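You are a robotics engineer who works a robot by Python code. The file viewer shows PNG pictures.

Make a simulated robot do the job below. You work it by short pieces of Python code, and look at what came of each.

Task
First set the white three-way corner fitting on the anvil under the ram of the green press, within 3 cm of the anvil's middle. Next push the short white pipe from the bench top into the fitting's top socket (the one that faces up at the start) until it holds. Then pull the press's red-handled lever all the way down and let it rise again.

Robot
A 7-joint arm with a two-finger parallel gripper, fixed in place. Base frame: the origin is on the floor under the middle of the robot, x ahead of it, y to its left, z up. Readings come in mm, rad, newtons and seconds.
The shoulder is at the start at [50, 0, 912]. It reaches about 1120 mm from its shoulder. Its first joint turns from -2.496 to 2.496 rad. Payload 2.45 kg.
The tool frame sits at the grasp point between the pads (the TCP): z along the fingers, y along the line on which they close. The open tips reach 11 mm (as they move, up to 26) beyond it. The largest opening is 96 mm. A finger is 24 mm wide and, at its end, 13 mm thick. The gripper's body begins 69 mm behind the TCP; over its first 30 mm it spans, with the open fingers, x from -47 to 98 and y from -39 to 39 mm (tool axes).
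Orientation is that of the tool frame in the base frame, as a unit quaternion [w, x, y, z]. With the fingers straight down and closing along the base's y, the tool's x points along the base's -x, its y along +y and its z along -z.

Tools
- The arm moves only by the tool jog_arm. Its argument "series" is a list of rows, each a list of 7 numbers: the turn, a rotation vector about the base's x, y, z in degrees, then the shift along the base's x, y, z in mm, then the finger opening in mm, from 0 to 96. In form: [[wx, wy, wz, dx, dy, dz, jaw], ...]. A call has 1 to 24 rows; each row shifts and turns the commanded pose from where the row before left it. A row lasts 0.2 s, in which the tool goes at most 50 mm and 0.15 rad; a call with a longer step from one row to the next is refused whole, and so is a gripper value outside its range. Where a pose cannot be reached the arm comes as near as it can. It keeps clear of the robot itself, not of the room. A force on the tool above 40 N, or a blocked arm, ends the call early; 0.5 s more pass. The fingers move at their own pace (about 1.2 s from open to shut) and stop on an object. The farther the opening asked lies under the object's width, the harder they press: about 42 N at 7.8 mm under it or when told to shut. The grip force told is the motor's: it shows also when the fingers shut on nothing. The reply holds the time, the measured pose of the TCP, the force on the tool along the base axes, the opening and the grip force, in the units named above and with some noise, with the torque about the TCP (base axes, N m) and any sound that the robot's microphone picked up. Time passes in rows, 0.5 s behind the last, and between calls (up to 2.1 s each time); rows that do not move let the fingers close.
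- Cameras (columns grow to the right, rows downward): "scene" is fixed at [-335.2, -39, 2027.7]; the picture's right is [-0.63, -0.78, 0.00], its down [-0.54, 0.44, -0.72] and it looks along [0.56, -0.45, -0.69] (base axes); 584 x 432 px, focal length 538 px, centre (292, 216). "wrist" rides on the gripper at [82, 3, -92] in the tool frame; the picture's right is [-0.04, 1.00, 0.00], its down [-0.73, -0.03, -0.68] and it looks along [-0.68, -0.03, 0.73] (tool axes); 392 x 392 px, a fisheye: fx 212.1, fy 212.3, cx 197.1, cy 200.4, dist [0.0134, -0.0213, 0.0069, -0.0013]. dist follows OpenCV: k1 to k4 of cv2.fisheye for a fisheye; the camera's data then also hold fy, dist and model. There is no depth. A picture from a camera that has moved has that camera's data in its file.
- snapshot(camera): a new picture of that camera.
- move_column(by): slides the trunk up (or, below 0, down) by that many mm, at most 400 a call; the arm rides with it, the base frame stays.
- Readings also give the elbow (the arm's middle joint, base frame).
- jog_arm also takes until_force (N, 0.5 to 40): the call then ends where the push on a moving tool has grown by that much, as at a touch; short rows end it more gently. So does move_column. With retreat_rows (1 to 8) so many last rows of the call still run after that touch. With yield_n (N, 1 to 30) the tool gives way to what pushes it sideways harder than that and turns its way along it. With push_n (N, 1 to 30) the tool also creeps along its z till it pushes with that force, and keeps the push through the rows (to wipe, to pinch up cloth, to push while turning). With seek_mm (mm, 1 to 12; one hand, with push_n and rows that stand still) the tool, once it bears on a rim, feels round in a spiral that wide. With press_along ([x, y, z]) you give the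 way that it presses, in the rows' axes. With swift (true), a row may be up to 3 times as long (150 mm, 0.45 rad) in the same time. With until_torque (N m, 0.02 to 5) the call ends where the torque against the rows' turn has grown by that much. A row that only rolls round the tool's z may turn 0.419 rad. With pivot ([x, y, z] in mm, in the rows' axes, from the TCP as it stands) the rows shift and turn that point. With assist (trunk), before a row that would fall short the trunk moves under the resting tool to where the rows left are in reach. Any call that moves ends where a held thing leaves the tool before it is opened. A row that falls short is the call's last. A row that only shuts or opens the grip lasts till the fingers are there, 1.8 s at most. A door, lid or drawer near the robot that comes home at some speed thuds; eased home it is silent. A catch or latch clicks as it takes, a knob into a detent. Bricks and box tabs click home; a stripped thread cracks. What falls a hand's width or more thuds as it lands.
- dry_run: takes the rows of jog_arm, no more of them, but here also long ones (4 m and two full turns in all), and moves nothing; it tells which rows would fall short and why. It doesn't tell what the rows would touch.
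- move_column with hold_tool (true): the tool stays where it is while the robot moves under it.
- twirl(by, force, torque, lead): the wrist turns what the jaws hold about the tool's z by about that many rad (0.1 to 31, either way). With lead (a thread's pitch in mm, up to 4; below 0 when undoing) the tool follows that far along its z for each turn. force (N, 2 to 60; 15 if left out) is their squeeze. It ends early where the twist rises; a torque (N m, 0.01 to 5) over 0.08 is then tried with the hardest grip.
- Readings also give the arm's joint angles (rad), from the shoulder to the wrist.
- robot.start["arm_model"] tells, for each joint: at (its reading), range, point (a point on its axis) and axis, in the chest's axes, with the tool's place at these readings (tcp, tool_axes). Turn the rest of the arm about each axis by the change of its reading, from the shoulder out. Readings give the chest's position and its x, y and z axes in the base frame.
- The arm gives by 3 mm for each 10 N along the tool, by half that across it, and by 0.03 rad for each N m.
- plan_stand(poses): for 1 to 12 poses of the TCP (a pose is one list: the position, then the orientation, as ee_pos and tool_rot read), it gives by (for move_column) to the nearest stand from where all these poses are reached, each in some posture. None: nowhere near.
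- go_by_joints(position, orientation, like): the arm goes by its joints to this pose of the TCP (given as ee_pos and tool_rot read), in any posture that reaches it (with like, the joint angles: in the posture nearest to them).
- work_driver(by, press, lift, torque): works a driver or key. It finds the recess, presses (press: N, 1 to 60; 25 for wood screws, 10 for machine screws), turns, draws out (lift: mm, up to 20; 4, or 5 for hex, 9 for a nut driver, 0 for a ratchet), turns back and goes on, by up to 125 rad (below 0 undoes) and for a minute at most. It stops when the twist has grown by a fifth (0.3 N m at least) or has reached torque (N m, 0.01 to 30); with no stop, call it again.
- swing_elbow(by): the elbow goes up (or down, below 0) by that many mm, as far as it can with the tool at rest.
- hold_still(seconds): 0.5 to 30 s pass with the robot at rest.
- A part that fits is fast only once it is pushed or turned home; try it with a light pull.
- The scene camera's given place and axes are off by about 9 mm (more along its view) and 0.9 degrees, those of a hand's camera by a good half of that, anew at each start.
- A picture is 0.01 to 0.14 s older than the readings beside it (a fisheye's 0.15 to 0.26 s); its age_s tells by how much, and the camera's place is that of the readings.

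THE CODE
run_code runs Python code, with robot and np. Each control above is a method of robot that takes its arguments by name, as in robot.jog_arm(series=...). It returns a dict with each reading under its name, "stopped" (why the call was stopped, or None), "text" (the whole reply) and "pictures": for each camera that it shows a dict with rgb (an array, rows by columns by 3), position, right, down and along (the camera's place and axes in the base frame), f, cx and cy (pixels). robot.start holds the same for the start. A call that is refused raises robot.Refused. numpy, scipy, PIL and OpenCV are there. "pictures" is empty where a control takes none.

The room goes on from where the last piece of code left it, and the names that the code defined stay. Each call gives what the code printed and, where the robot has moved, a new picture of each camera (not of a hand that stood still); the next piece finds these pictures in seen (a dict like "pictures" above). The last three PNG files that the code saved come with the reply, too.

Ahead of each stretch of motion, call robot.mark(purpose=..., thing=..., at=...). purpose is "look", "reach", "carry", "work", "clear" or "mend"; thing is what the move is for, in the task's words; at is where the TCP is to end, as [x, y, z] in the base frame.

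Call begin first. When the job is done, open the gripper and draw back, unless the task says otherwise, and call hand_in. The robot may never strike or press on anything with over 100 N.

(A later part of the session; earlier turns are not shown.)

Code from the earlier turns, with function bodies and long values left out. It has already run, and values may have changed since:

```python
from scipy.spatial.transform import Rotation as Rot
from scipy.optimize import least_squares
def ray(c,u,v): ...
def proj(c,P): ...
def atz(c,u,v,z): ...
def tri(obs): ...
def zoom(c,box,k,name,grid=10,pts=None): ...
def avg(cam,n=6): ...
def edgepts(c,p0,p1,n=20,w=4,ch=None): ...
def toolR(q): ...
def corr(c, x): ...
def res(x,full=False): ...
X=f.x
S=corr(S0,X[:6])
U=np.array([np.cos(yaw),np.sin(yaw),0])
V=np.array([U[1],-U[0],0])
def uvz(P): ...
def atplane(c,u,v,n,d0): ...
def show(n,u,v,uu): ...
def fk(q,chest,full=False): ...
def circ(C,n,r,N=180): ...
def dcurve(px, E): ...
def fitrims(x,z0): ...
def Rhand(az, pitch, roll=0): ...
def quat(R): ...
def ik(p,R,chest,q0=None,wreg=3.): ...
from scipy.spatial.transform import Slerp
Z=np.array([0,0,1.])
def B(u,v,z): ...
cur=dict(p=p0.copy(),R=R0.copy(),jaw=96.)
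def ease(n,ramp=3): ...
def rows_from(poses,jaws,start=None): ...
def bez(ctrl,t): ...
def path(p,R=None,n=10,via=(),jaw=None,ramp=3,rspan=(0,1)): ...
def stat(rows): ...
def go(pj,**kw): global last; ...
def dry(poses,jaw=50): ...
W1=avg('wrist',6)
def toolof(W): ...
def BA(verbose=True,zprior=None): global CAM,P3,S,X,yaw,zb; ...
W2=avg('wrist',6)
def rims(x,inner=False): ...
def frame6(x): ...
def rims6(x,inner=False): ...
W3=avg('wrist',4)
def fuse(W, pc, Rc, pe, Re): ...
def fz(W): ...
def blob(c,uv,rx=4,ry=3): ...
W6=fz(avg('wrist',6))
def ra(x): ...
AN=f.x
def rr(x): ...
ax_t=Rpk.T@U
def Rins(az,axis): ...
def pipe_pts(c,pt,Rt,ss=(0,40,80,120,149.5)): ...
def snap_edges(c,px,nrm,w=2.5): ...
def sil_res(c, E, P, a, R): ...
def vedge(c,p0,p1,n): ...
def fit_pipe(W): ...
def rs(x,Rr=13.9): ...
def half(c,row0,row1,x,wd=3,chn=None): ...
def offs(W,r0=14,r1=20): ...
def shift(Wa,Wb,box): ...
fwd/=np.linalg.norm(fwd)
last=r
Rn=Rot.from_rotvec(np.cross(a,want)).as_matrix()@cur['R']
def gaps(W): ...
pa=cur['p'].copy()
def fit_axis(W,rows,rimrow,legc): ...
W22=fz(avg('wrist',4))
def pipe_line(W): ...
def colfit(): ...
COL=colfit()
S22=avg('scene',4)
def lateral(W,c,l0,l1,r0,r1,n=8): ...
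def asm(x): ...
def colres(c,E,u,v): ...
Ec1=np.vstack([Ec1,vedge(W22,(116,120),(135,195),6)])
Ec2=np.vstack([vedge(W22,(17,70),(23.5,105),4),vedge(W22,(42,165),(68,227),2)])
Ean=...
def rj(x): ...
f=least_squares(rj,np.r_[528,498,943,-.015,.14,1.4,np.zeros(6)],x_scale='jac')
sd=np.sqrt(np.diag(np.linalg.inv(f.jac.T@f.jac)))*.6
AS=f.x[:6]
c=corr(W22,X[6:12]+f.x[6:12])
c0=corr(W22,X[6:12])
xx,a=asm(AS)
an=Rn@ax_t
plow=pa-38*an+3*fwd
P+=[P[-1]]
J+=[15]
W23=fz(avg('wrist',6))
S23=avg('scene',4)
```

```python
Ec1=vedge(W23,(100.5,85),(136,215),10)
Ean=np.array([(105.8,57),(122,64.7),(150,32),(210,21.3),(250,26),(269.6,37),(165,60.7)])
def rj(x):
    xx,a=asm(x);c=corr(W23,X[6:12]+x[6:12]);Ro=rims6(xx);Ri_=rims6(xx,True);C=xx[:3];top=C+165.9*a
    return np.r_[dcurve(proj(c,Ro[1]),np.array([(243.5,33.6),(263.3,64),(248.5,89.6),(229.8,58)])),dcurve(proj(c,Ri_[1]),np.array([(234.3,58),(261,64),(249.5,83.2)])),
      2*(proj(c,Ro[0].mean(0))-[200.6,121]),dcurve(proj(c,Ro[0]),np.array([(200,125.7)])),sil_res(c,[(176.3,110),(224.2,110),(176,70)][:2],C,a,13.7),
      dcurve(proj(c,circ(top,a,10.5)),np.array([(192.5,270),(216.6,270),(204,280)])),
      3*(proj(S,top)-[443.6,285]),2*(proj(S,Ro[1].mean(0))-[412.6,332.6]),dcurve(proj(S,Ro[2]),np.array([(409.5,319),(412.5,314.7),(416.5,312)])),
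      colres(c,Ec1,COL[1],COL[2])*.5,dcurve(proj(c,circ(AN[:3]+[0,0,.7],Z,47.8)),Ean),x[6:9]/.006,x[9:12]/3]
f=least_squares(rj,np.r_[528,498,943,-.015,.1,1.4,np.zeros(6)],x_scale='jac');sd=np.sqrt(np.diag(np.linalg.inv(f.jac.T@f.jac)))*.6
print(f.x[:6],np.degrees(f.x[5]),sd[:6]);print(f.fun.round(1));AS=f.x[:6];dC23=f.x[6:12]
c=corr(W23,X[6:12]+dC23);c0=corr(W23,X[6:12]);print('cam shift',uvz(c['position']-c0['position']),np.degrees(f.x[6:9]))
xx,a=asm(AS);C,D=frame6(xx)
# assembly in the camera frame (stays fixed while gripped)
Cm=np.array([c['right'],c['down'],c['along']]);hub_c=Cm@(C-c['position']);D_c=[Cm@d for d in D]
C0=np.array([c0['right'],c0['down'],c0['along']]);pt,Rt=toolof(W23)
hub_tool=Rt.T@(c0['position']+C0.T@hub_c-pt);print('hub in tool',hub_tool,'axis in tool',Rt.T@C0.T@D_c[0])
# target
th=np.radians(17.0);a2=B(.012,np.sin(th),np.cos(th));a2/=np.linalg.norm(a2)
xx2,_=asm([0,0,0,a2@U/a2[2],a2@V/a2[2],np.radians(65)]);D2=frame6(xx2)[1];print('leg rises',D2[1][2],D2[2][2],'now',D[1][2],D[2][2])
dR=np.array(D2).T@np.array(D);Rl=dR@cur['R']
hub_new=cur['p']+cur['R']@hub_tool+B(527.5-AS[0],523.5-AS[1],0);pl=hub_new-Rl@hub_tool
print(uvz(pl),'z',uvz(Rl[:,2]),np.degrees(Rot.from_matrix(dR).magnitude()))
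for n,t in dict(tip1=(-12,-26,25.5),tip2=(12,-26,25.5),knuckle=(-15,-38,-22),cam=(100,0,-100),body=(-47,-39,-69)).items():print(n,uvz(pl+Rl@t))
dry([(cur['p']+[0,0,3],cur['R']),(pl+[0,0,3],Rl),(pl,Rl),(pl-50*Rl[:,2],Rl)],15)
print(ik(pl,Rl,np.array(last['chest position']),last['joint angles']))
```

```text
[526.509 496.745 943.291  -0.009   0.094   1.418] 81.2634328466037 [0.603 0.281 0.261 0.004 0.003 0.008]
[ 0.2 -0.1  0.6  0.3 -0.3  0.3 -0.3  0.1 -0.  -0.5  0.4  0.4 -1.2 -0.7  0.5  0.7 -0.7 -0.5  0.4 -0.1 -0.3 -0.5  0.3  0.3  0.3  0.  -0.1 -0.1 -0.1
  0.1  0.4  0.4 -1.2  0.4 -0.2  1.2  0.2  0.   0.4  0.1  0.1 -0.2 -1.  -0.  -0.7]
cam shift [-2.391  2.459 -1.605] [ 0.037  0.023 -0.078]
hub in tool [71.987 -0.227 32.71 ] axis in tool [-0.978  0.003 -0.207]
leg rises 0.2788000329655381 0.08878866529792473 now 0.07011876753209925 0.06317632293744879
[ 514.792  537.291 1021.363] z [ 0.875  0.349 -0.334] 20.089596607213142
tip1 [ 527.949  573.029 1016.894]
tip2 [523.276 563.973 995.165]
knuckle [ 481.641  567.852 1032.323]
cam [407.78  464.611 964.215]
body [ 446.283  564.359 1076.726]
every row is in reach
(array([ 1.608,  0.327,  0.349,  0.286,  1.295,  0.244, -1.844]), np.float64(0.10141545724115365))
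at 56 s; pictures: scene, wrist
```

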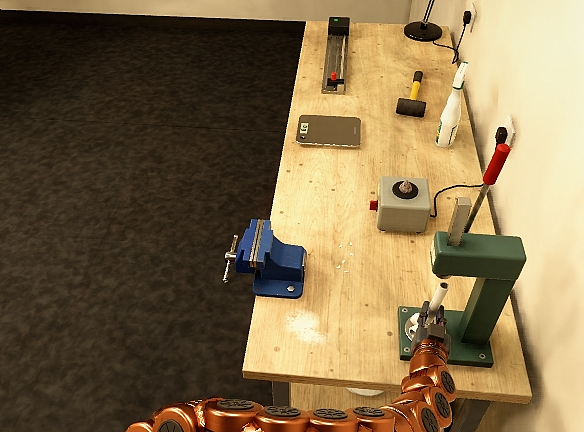

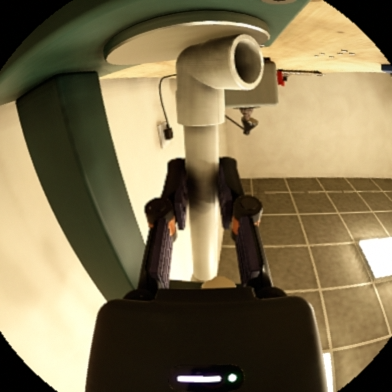

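```python
pl=pl-1.0*V
robot.mark(purpose='mend',thing='fitting with pipe (rest the pipe against the press column)',at=pl.tolist())
h0=cur['p']+cur['R']@hub_tool;h1=pl+Rl@hub_tool;sl=Slerp([0,1],Rot.from_matrix([cur['R'],Rl]))
P=[(cur['p']+[0,0,2.5],cur['R'])]
for e,zz in zip(ease(8,2.5),[4,5,5,5,5,4.5,3.5,2.5]):
    R_=sl(min(e,1)).as_matrix();P.append((h0+(h1-h0)*e+[0,0,zz]-R_@hub_tool,R_))
P+=[(pl+[0,0,d],Rl) for d in(1.5,.7,-.1,-.9,-1.7,-2.5,-3.3,-4.1)]
r=go((P,[15]*len(P)),until_force=3)
W24=fz(avg('wrist',6));S24=avg('scene',4)
zoom(W24,(60,0,330,300),5,'a.png',10)
zoom(S24,(402,270,502,350),12,'b.png',5)
```

```text
rows 17 maxturn 0.061 maxstep 6.5
time_s: 59.8
ee_pos: [-14.6, -741.9, 1020.2]
tool_rot: [0.523, 0.54, 0.611, -0.248]
ft_force: [0.3, -0.1, 0.0]
torque: [0.02, -0.07, 0.02]
gripper_width: 21.4
gripper_force: 24.2
joint angles: [1.415, 0.227, 0.522, 0.363, 1.213, 0.145, -2.077]
elbow: [-124.8, -332.3, 1229.8]
joints allow a turn about the tool's z of: [5.236, -1.047]
trunk travel left (down, up): [-574.0, 66.0]
chest position: [0.0, 0.6, 996.8]
chest axes: [[1.0, 0.0, 0.0001], [0.0, 1.0, 0.0001], [-0.0001, -0.0001, 1.0]]
stopped in row 17: the force on the tool changed by as much as was asked; the commanded pose now lies on the row's line, as far along as the tool got
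err [0.801 1.324 2.937] [-0.244 -0.047 -0.044]
at 60 s; pictures: scene, wrist, a.png, b.png
```

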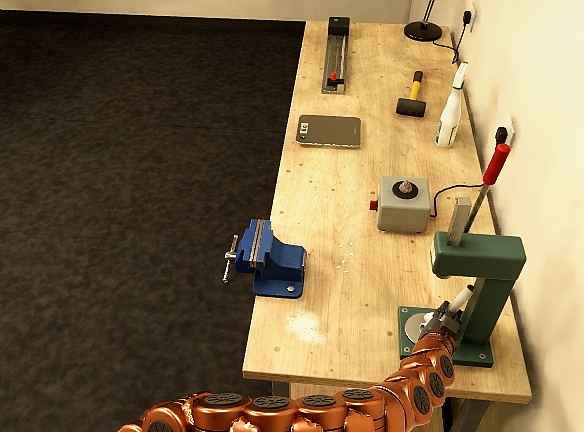

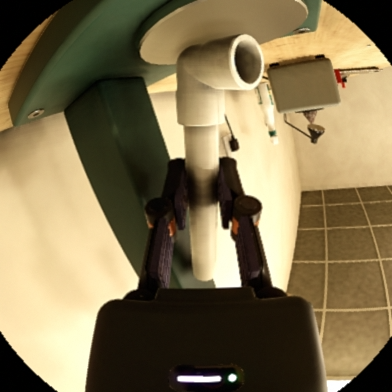

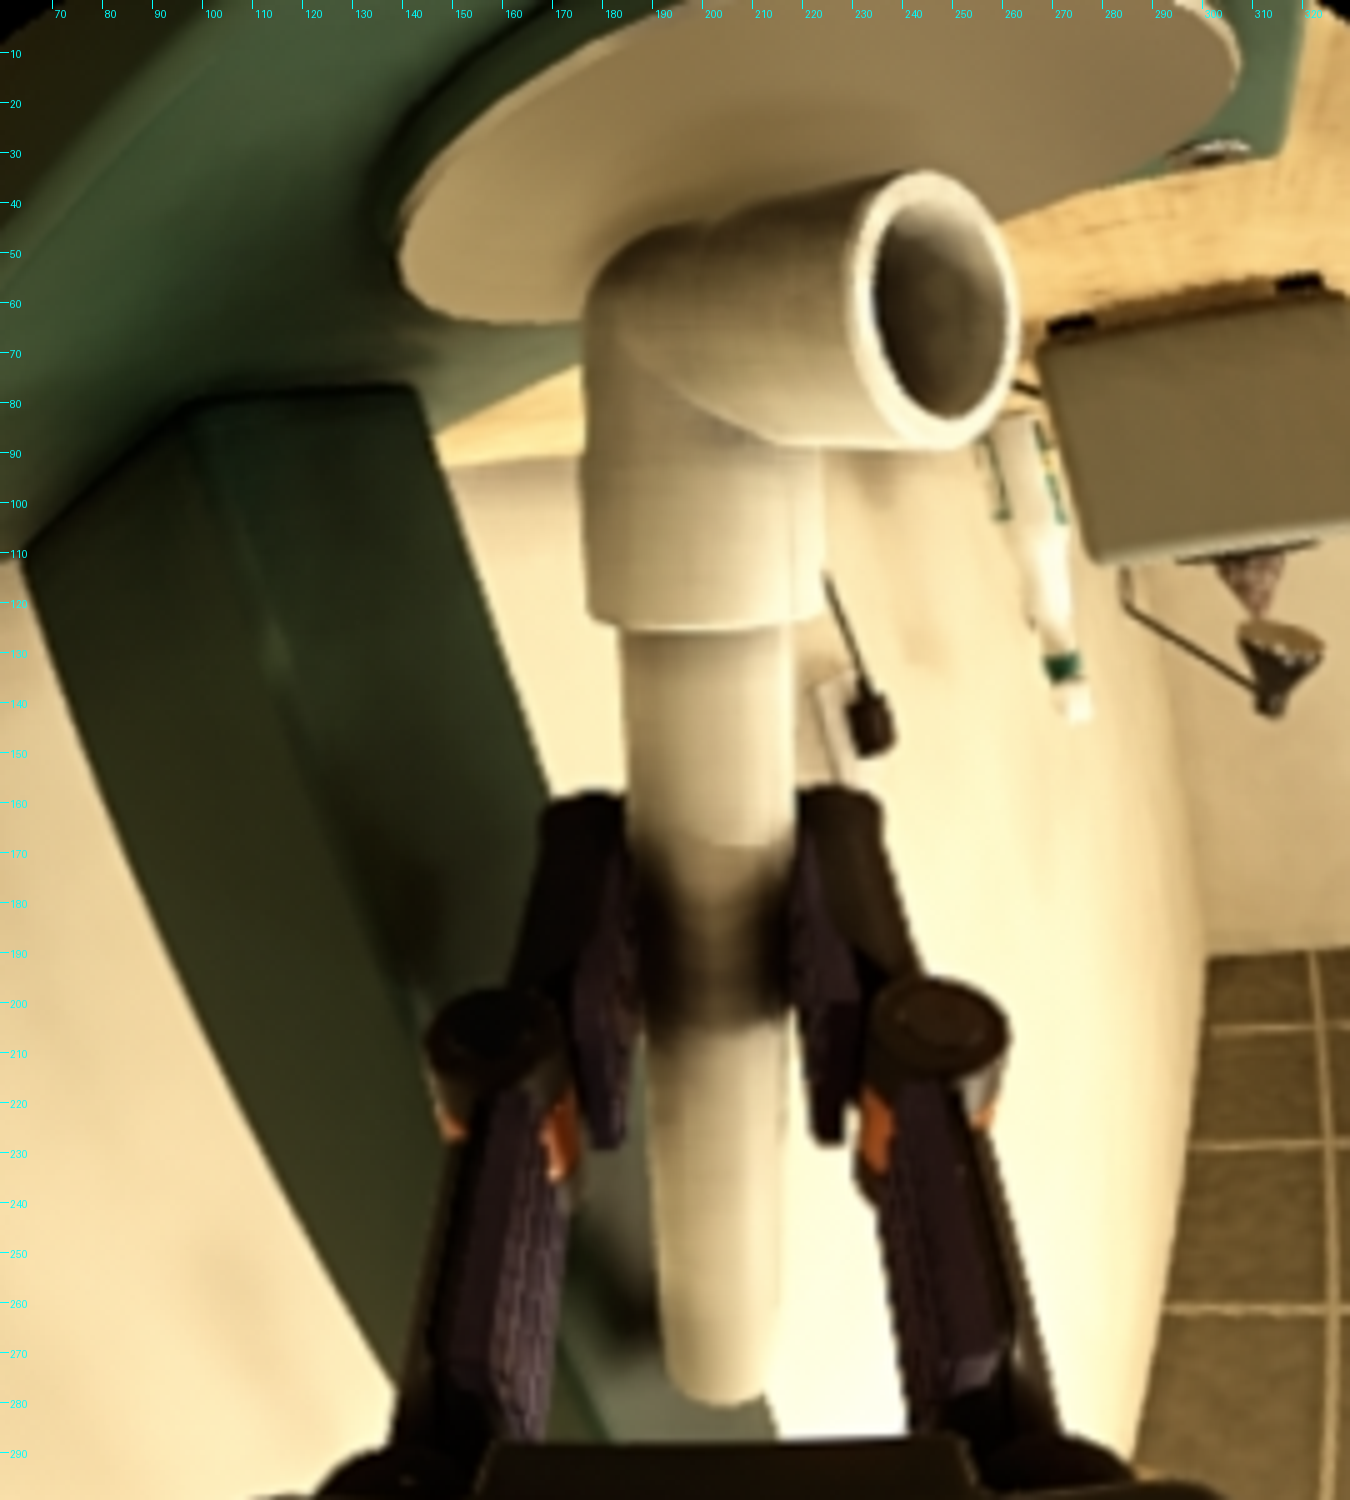

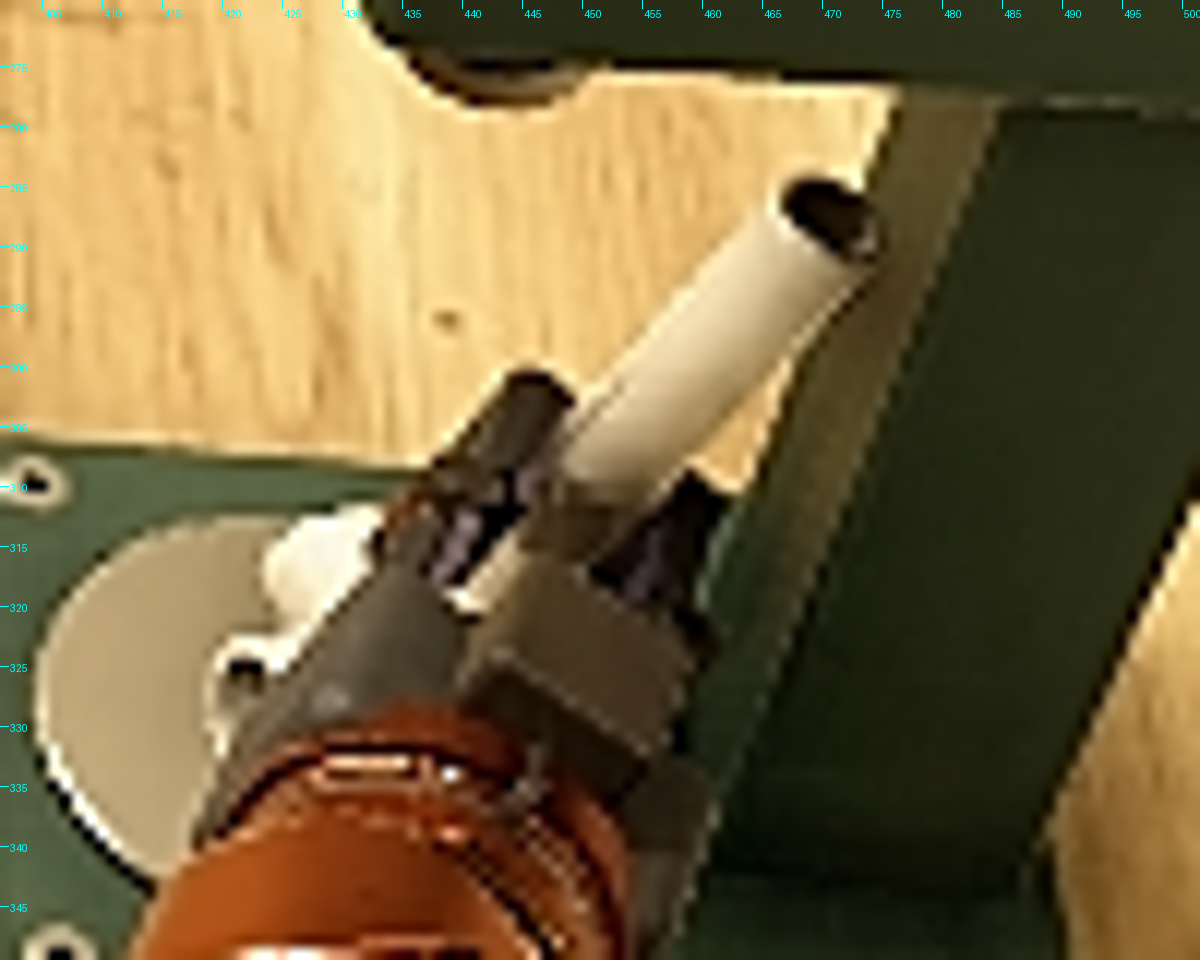

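```python
print('top',uvz(atz(S,470.8,287.7,942.7+165.9*np.cos(th))))
cur.update(p=pl-[0,0,1.2],R=Rl)
robot.mark(purpose='clear',thing='short white pipe',at=(cur['p']-70*Rl[:,2]).tolist())
r=go(([(cur['p'],Rl)],[27]))
W25=fz(avg('wrist',6));S25=avg('scene',4)
print('hub',shift(W24,W25,(170,38,215,75)),'leg',shift(W24,W25,(228,30,268,92)),'rim',shift(W24,W25,(174,110,228,132)),'top',shift(W24,W25,(189,262,220,284)))
zoom(W25,(120,0,290,300),5,'a.png',10)
zoom(S25,(402,270,502,350),10,'b.png',5)
```

```text
top [ 528.139  570.631 1101.351]
rows 1 maxturn 0.000 maxstep 0.0
time_s: 60.4
ee_pos: [-14.7, -742.4, 1020.2]
tool_rot: [0.523, 0.54, 0.611, -0.248]
ft_force: [-0.7, -0.7, 0.5]
mean force: [-0.09, -0.3, 0.12]
torque: [0.01, 0.0, 0.02]
gripper_width: 26.3
gripper_force: 0.0
joint angles: [1.414, 0.227, 0.525, 0.363, 1.213, 0.145, -2.08]
elbow: [-124.8, -332.3, 1229.8]
joints allow a turn about the tool's z of: [5.236, -1.047]
trunk travel left (down, up): [-574.0, 66.0]
chest position: [0.0, 0.6, 996.8]
chest axes: [[1.0, 0.0, 0.0001], [0.0, 1.0, 0.0001], [-0.0001, -0.0001, 1.0]]
err [0.701 0.824 0.037] [-0.244 -0.047 -0.044]
hub [-1.    1.23] leg [-1.57  2.27] rim [-1.57  0.18] top [-1.53 -1.83]
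at 60 s; pictures: scene, wrist, a.png, b.png
```

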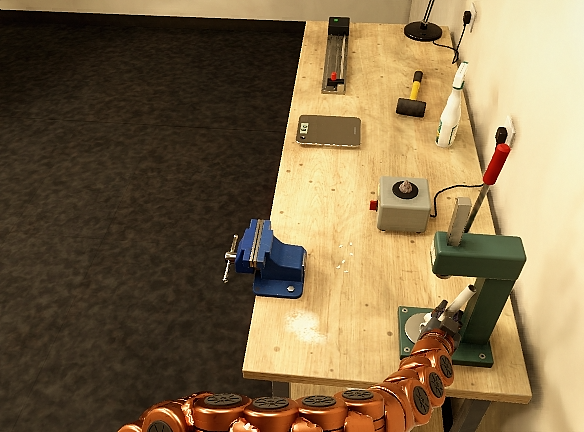

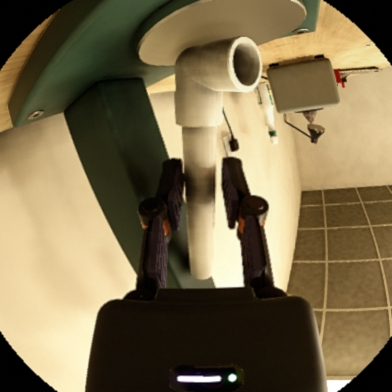

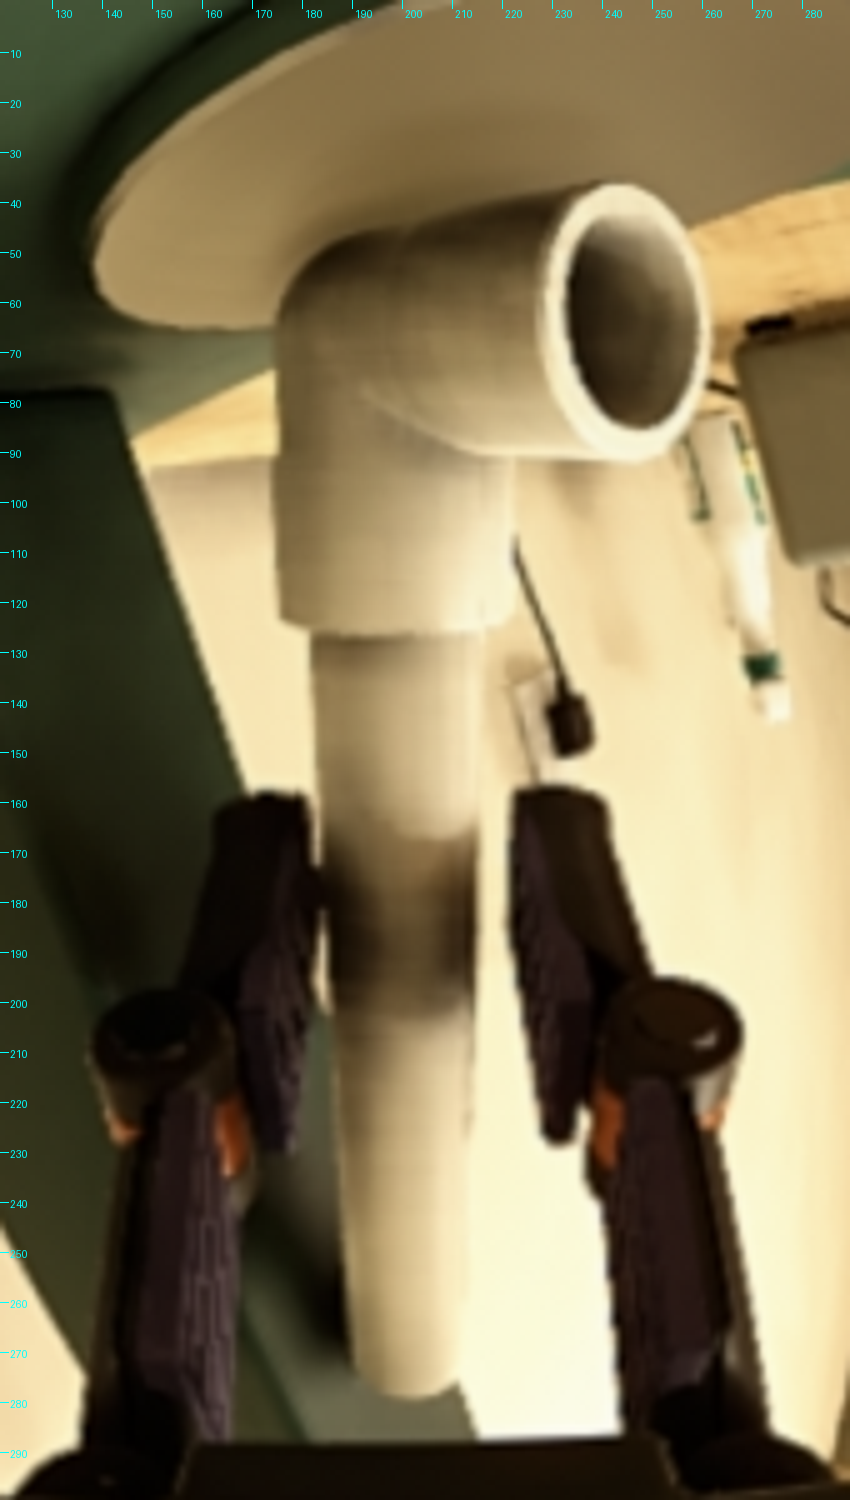

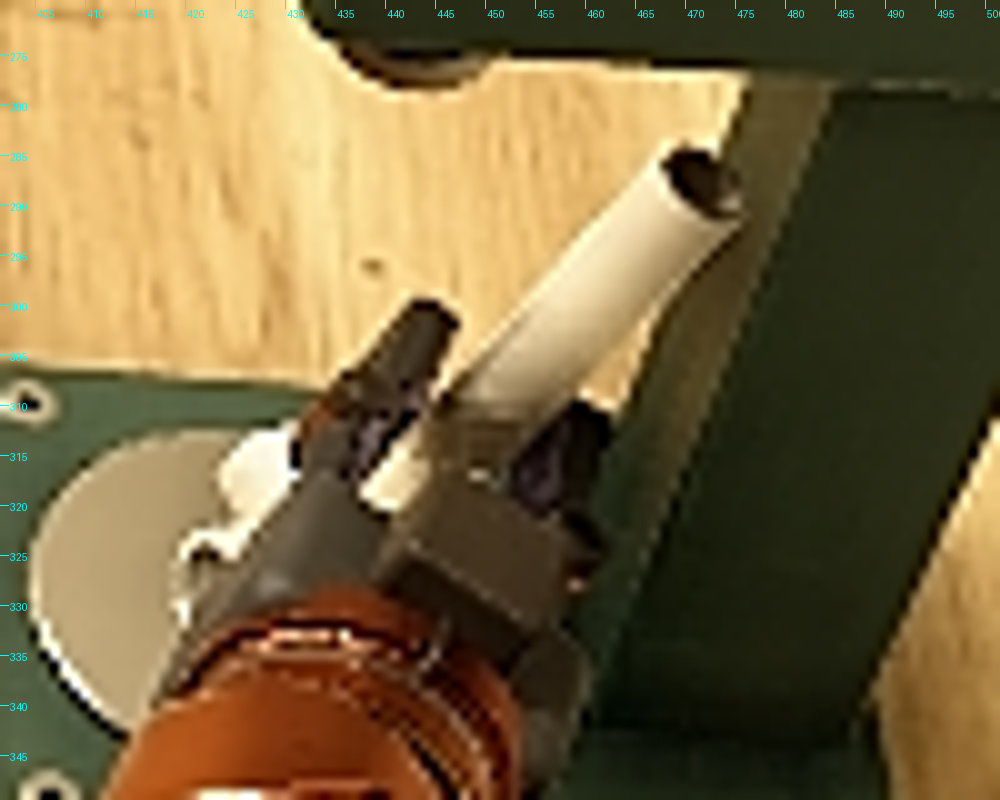

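```python
c=corr(W22,X[6:12]);c['position']=c['position']+B(-2.5,2.3,-2.6)
print('head far-bottom edge',uvz(atplane(c,185,257,U,560)),'near',uvz(atplane(c,102,283.5,U,500)))
Eh=np.array([(193.2,256),(197,251),(203,249),(210,250.3)])
for uu in(580,590,600):
    f=least_squares(lambda x:np.r_[dcurve(proj(c,circ(B(uu,x[0],x[1]),U,x[2])),Eh),(x[1]-1204)/5],[540,1204,15]);print('hub end',uu,f.x,f.fun.round(1))
for uu in(570,578,586):
    print(uu,[uvz(atplane(S,*p,U,uu)).round(1).tolist() for p in[(503,148),(488.8,179),(465.5,231)]])
print('head',uvz(atplane(S,438.5,253.5,U,500)),uvz(atplane(S,432.5,272.7,U,500)),'ram top',uvz(atplane(S,464,200.5,U,530.5)))
PIV=B(578,537,1204)
def lever_pose(phi,R0_,rad=195,off=8,phi0=-4.8):
    d=np.cos(np.radians(phi))*Z-np.sin(np.radians(phi))*V
    R=Rot.from_rotvec(-U*np.radians(phi)).as_matrix()@R0_
    return PIV+rad*d-off*R[:,2],R
chs=np.array(last['chest position'])
for name,R0_ in [('az-45',Rhand(-45,0)),('az-60',Rhand(-60,0)),('az-75',Rhand(-75,0)),('az-60p15',Rhand(-60,15)),('az-90p20',Rhand(-90,20)),('up-50',Rhand(-50,0,180)),('up-70',Rhand(-70,0,180))]:
    p1,R1=lever_pose(-4.8,R0_);pb=cur['p']-60*Rl[:,2]
    Rmid=Slerp([0,1],Rot.from_matrix([Rl,R1]))(.5).as_matrix() if name[0]=='a' else Rhand(-65,10,95)
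    seq=[(pb,Rl),(B(420,500,1250),Rmid),(p1-80*R1[:,2],R1),(p1,R1)]+[lever_pose(ph,R0_) for ph in range(10,140,15)]
    print('==',name);dry(seq);q=np.array(last['joint angles'])
    for i,(p,R) in enumerate(seq):
        q,e=ik(np.array(p),R,chs,q)
        if i in(3,6,9,12):print('  ',q,round(e,1),[uvz(a).round().tolist() for a in fk(q,chs,True)[2][[3,5]]])
```

```text
head far-bottom edge [ 560.     553.811 1170.365] near [ 500.     634.346 1161.35 ]
hub end 580 [ 530.66  1200.336   23.943] [ 0.6 -0.6 -0.7  0.7 -0.7]
hub end 590 [ 537.403 1203.738   17.69 ] [-0.   0.1 -0.2  0.1 -0.1]
hub end 600 [ 542.022 1210.873   15.546] [-0.5  0.7  0.1 -0.3  1.4]
570 [[570.0, 554.3, 1442.3], [570.0, 548.0, 1370.2], [570.0, 536.6, 1229.9]]
578 [[578.0, 557.3, 1436.3], [578.0, 550.8, 1363.5], [578.0, 539.4, 1221.8]]
586 [[586.0, 560.2, 1430.4], [586.0, 553.7, 1356.8], [586.0, 542.1, 1213.7]]
head [ 500.     475.705 1234.034] [ 500.     474.673 1175.123] ram top [ 530.5    502.985 1348.941]
== az-45
would fall short: row 10, 11, 12, 13 (row 10: joint 3, 5, 7 at its end (1 is at the shoulder); short by 42.0 mm and 0.209 rad; another posture of the arm reaches the last pose; with assist the robot looks for a place from which the rows are in reach)
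   [ 1.816  0.293  0.112  0.046  1.255  0.403 -0.972] 63.9 [[186.0, 316.0, 1274.0], [335.0, 488.0, 1369.0]]
   [ 1.939  0.388 -0.032 -0.174  1.148  0.447 -1.11 ] 0.1 [[215.0, 332.0, 1170.0], [358.0, 412.0, 1353.0]]
   [ 2.265  0.506 -0.333 -0.297  0.849  0.438 -1.717] 0.1 [[209.0, 298.0, 1030.0], [358.0, 343.0, 1221.0]]
   [ 2.244  0.599 -0.272 -0.25   1.011  0.404 -2.969] 0.1 [[190.0, 271.0, 941.0], [358.0, 388.0, 1079.0]]
== az-60
would fall short: row 9, 10, 11, 12, 13 (row 9: joint 5, 7 at its end (1 is at the shoulder); short by 42.0 mm and 0.209 rad; another posture of the arm reaches the last pose; with assist the robot looks for a place from which the rows are in reach)
   [ 1.763  0.283  0.104  0.02   0.993  0.356 -0.759] 29.5 [[205.0, 302.0, 1286.0], [355.0, 468.0, 1388.0]]
   [ 1.835  0.441 -0.019 -0.279  0.847  0.419 -0.832] 0.0 [[247.0, 315.0, 1108.0], [366.0, 368.0, 1317.0]]
   [ 2.265  0.556 -0.348 -0.295  0.913  0.347 -1.899] 0.1 [[212.0, 274.0, 983.0], [366.0, 338.0, 1164.0]]
   [ 1.893  0.615 -0.003 -0.263  1.385  0.402 -3.002] 46.1 [[190.0, 272.0, 917.0], [352.0, 386.0, 1065.0]]
== az-75
would fall short: row 7, 8, 9, 10, 11, 12, 13 (row 7: joint 5, 7 at its end (1 is at the shoulder); short by 7.0 mm and 0.035 rad; another posture of the arm reaches the last pose; with assist the robot looks for a place from which the rows are in reach)
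   [ 1.702  0.267  0.072  0.006  0.621  0.314 -0.461] 2.8 [[233.0, 278.0, 1304.0], [387.0, 442.0, 1406.0]]
   [ 2.461  0.367 -0.539 -0.028  2.841  0.02  -3.002] 21.3 [[207.0, 282.0, 1139.0], [407.0, 320.0, 1277.0]]
   [ 2.193  0.59  -0.301 -0.25   1.305  0.247 -2.359] 0.2 [[217.0, 259.0, 951.0], [388.0, 333.0, 1112.0]]
   [ 1.897  0.625 -0.001 -0.265  1.528  0.394 -3.002] 103.6 [[185.0, 267.0, 908.0], [345.0, 376.0, 1062.0]]
== az-60p15
every row is in reach
   [ 1.75   0.26   0.09   0.004  0.752  0.426 -0.572] 55.1 [[209.0, 288.0, 1310.0], [351.0, 453.0, 1425.0]]
   [ 1.894  0.409 -0.118 -0.297  0.521  0.509 -0.627] 0.2 [[264.0, 302.0, 1143.0], [373.0, 333.0, 1362.0]]
   [ 2.461  0.549 -0.598 -0.297  0.26   0.316 -1.594] 14.7 [[225.0, 221.0, 997.0], [385.0, 290.0, 1170.0]]
   [ 1.814  0.646  0.017 -0.283  1.359  0.307 -3.002] 36.0 [[195.0, 245.0, 889.0], [364.0, 354.0, 1031.0]]
== az-90p20
would fall short: row 12, 13 (row 12: joint 3, 6 at its end (1 is at the shoulder); short by 48.0 mm and 0.227 rad; the last pose is in reach with the trunk moved by -50.0 mm; with assist the robot looks for a place from which the rows are in reach)
   [ 1.628  0.24   0.011 -0.019  0.082  0.427 -0.007] 35.7 [[269.0, 234.0, 1333.0], [412.0, 390.0, 1458.0]]
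   [ 2.02   0.421 -0.452 -0.297 -0.513  0.451 -0.173] 0.1 [[314.0, 213.0, 1104.0], [432.0, 252.0, 1317.0]]
   [ 2.244  0.638 -0.528 -0.297  0.306  0.114 -1.73 ] 0.5 [[260.0, 159.0, 935.0], [432.0, 255.0, 1083.0]]
   [ 1.831  0.646 -0.001 -0.267  1.647  0.277 -3.002] 145.9 [[198.0, 244.0, 889.0], [364.0, 342.0, 1041.0]]
== up-50
every row is in reach
   [1.8   0.289 0.111 0.038 1.179 0.387 2.23 ] 51.8 [[191.0, 312.0, 1278.0], [340.0, 482.0, 1376.0]]
   [ 1.85   0.41   0.011 -0.217  1.064  0.446  2.126] 0.0 [[230.0, 326.0, 1144.0], [359.0, 397.0, 1341.0]]
   [ 2.288  0.523 -0.354 -0.297  0.849  0.407  1.375] 0.0 [[208.0, 289.0, 1014.0], [359.0, 341.0, 1202.0]]
   [ 2.193  0.599 -0.218 -0.223  1.203  0.393  0.016] 0.1 [[186.0, 278.0, 939.0], [359.0, 400.0, 1064.0]]
== up-70
every row is in reach
   [1.728 0.275 0.083 0.005 0.757 0.329 2.581] 10.5 [[223.0, 288.0, 1295.0], [375.0, 451.0, 1400.0]]
   [ 1.297  0.458  0.309 -0.297  0.844  0.408  2.239] 0.1 [[288.0, 260.0, 1079.0], [379.0, 341.0, 1294.0]]
   [ 1.397  0.587  0.296 -0.283  1.547  0.299  1.006] 0.1 [[226.0, 255.0, 953.0], [379.0, 335.0, 1129.0]]
   [ 1.709  0.585  0.119 -0.079  1.928  0.469 -0.66 ] 0.1 [[207.0, 281.0, 948.0], [379.0, 447.0, 1008.0]]
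at 60 s; pictures: scene, wrist
```

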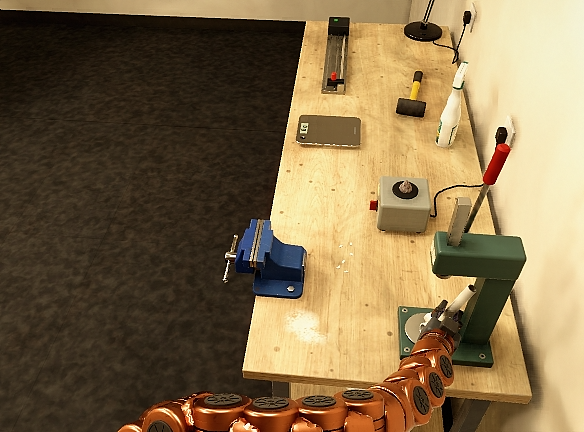

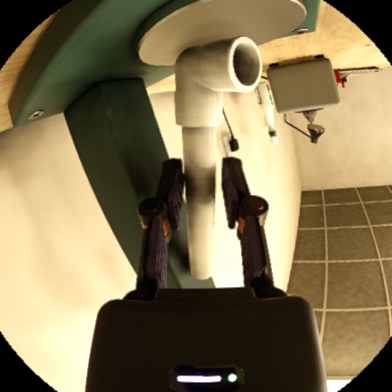

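```python
pb=cur['p']-62*Rl[:,2]-1.2*Rl[:,1]
robot.mark(purpose='clear',thing='short white pipe',at=pb.tolist())
P=[(cur['p']-1.2*Rl[:,1]-d*Rl[:,2],Rl) for d in(0.5,3,10,24,42,56,62)]
r=go((P,[31]*len(P)))
W26=fz(avg('wrist',6));S26=avg('scene',4)
zoom(W26,(120,30,300,260),6,'a.png',10)
zoom(S26,(395,270,495,360),10,'b.png',5)
R0_=Rhand(-55,8,180);p1,R1=lever_pose(-4.8,R0_,203)
pre=p1-85*R1[:,2];print(uvz(p1),uvz(pre))
P,J=path(pre,R1,n=23,via=[B(415,505,1080),B(410,520,1420)],jaw=56)
print(stat(rows_from(P,J)));print(robot.dry_run(series=rows_from(P,J))['text'])
for p,R in P[::2]:print(uvz(p).round(),'tips u',max(uvz(p+R@[x,y,22])[0] for x in(-12,12) for y in(-42,42)).round(),'cam',uvz(p+R@[100,0,-100]).round())
```

```text
rows 7 maxturn 0.000 maxstep 18.0
time_s: 62.2
ee_pos: [-38.6, -688.9, 1039.7]
tool_rot: [0.523, 0.54, 0.612, -0.247]
ft_force: [-1.0, -0.1, -0.3]
torque: [0.01, -0.01, 0.04]
gripper_width: 30.4
gripper_force: 0.0
joint angles: [1.595, 0.183, 0.52, 0.428, 1.227, 0.124, -2.201]
elbow: [-163.5, -279.9, 1252.2]
joints allow a turn about the tool's z of: [5.236, -1.047]
trunk travel left (down, up): [-574.0, 66.0]
chest position: [-0.1, 0.5, 996.8]
chest axes: [[1.0, 0.0001, 0.0002], [-0.0001, 1.0, 0.0002], [-0.0002, -0.0002, 1.0]]
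err [ 0.948  0.969 -0.85 ] [-0.145 -0.049  0.078]
[ 570.198  552.711 1407.512] [ 487.3    539.158 1420.522]
rows 23 maxturn 0.143 maxstep 20.2
every row is in reach
[ 457.  515. 1043.] tips u 497.0 cam [351. 440. 987.]
[ 445.  513. 1069.] tips u 485.0 cam [ 345.  423. 1023.]
[ 436.  512. 1108.] tips u 475.0 cam [ 346.  407. 1081.]
[ 431.  513. 1148.] tips u 470.0 cam [ 349.  397. 1144.]
[ 428.  514. 1188.] tips u 466.0 cam [ 354.  395. 1210.]
[ 427.  515. 1229.] tips u 463.0 cam [ 358.  401. 1276.]
[ 429.  518. 1269.] tips u 462.0 cam [ 363.  415. 1340.]
[ 433.  520. 1309.] tips u 462.0 cam [ 366.  435. 1401.]
[ 440.  524. 1349.] tips u 465.0 cam [ 371.  461. 1455.]
[ 452.  529. 1387.] tips u 479.0 cam [ 377.  490. 1501.]
[ 474.  536. 1417.] tips u 503.0 cam [ 393.  521. 1532.]
[ 487.  539. 1421.] tips u 518.0 cam [ 403.  534. 1534.]
at 62 s; pictures: scene, wrist, a.png, b.png
```

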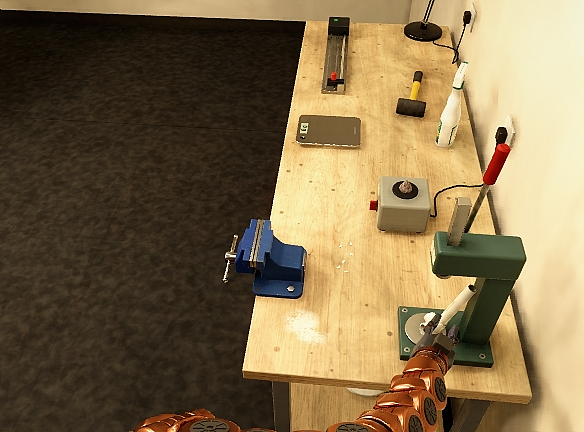

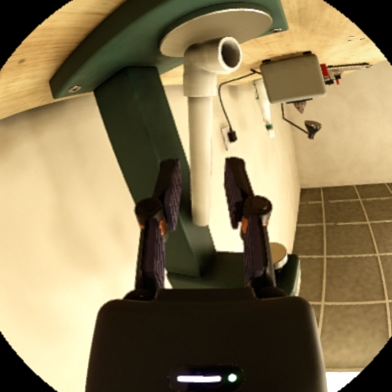

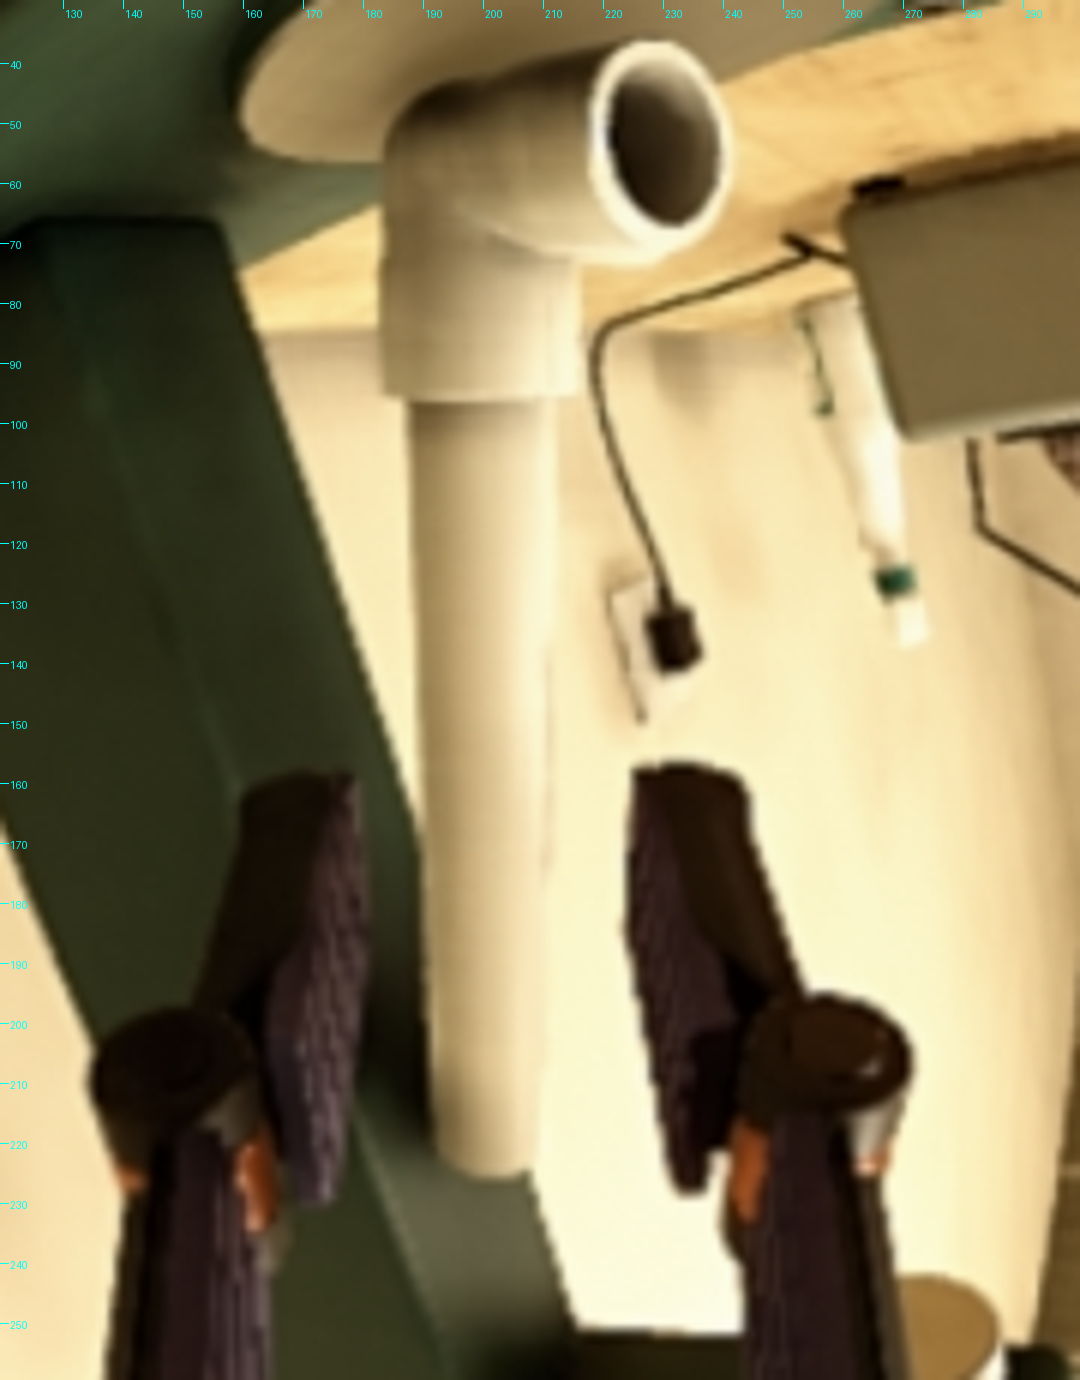

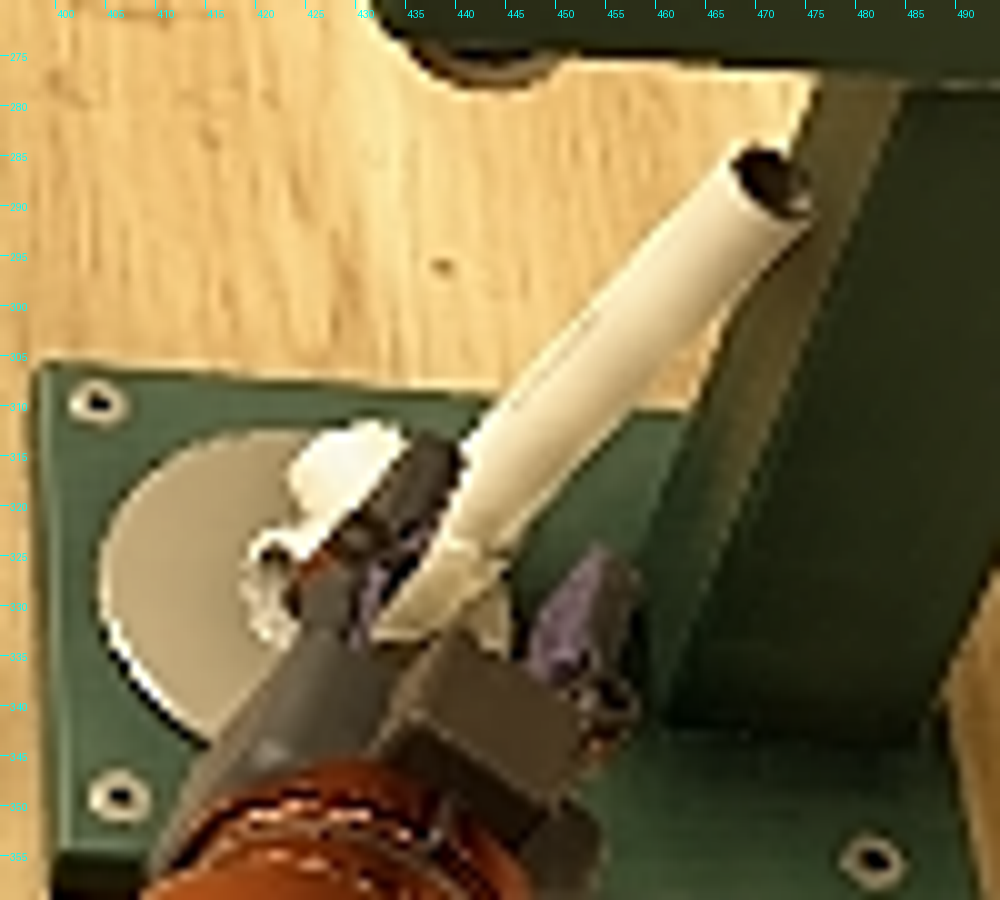

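```python
robot.mark(purpose='reach',thing="press's red-handled lever",at=p1.tolist())
J=[31,31]+[56]*(len(P)-2)
r=go((P,J))
W27=fz(avg('wrist',6));S27=avg('scene',4)
c=corr(W27,X[6:12])
pts=[proj(c,atplane(S,*p,U,578)) for p in[(503,148),(488.8,179),(465.5,231)]]+[proj(c,PIV)]+[proj(c,B(530.5+a,503+b,1349)) for a in(-11,11) for b in(-11,11)]+[proj(c,B(u,v,1234)) for u in(500,560) for v in(475,641)]
zoom(W27,(100,0,320,260),6,'a.png',10,pts)
zoom(S27,(395,130,545,380),5,'b.png',10)
```

```text
rows 23 maxturn 0.143 maxstep 20.2
time_s: 67.4
ee_pos: [-37.3, -725.8, 1423.7]
tool_rot: [0.27, 0.661, -0.372, 0.593]
ft_force: [0.4, 1.1, -0.5]
torque: [0.02, 0.01, -0.02]
gripper_width: 55.2
gripper_force: 0.1
joint angles: [2.093, 0.223, -0.023, 0.155, 1.316, 0.394, 2.026]
elbow: [-113.3, -307.6, 1410.5]
joints allow a turn about the tool's z of: [0.873, -5.061]
trunk travel left (down, up): [-574.0, 66.0]
chest position: [0.7, -0.3, 998.8]
chest axes: [[1.0, 0.0, 0.0001], [0.0, 1.0, 0.0001], [-0.0001, -0.0001, 1.0]]
err [-0.437  0.005  3.178] [-0.045 -0.162  0.434]
at 67 s; pictures: scene, wrist, a.png, b.png
```

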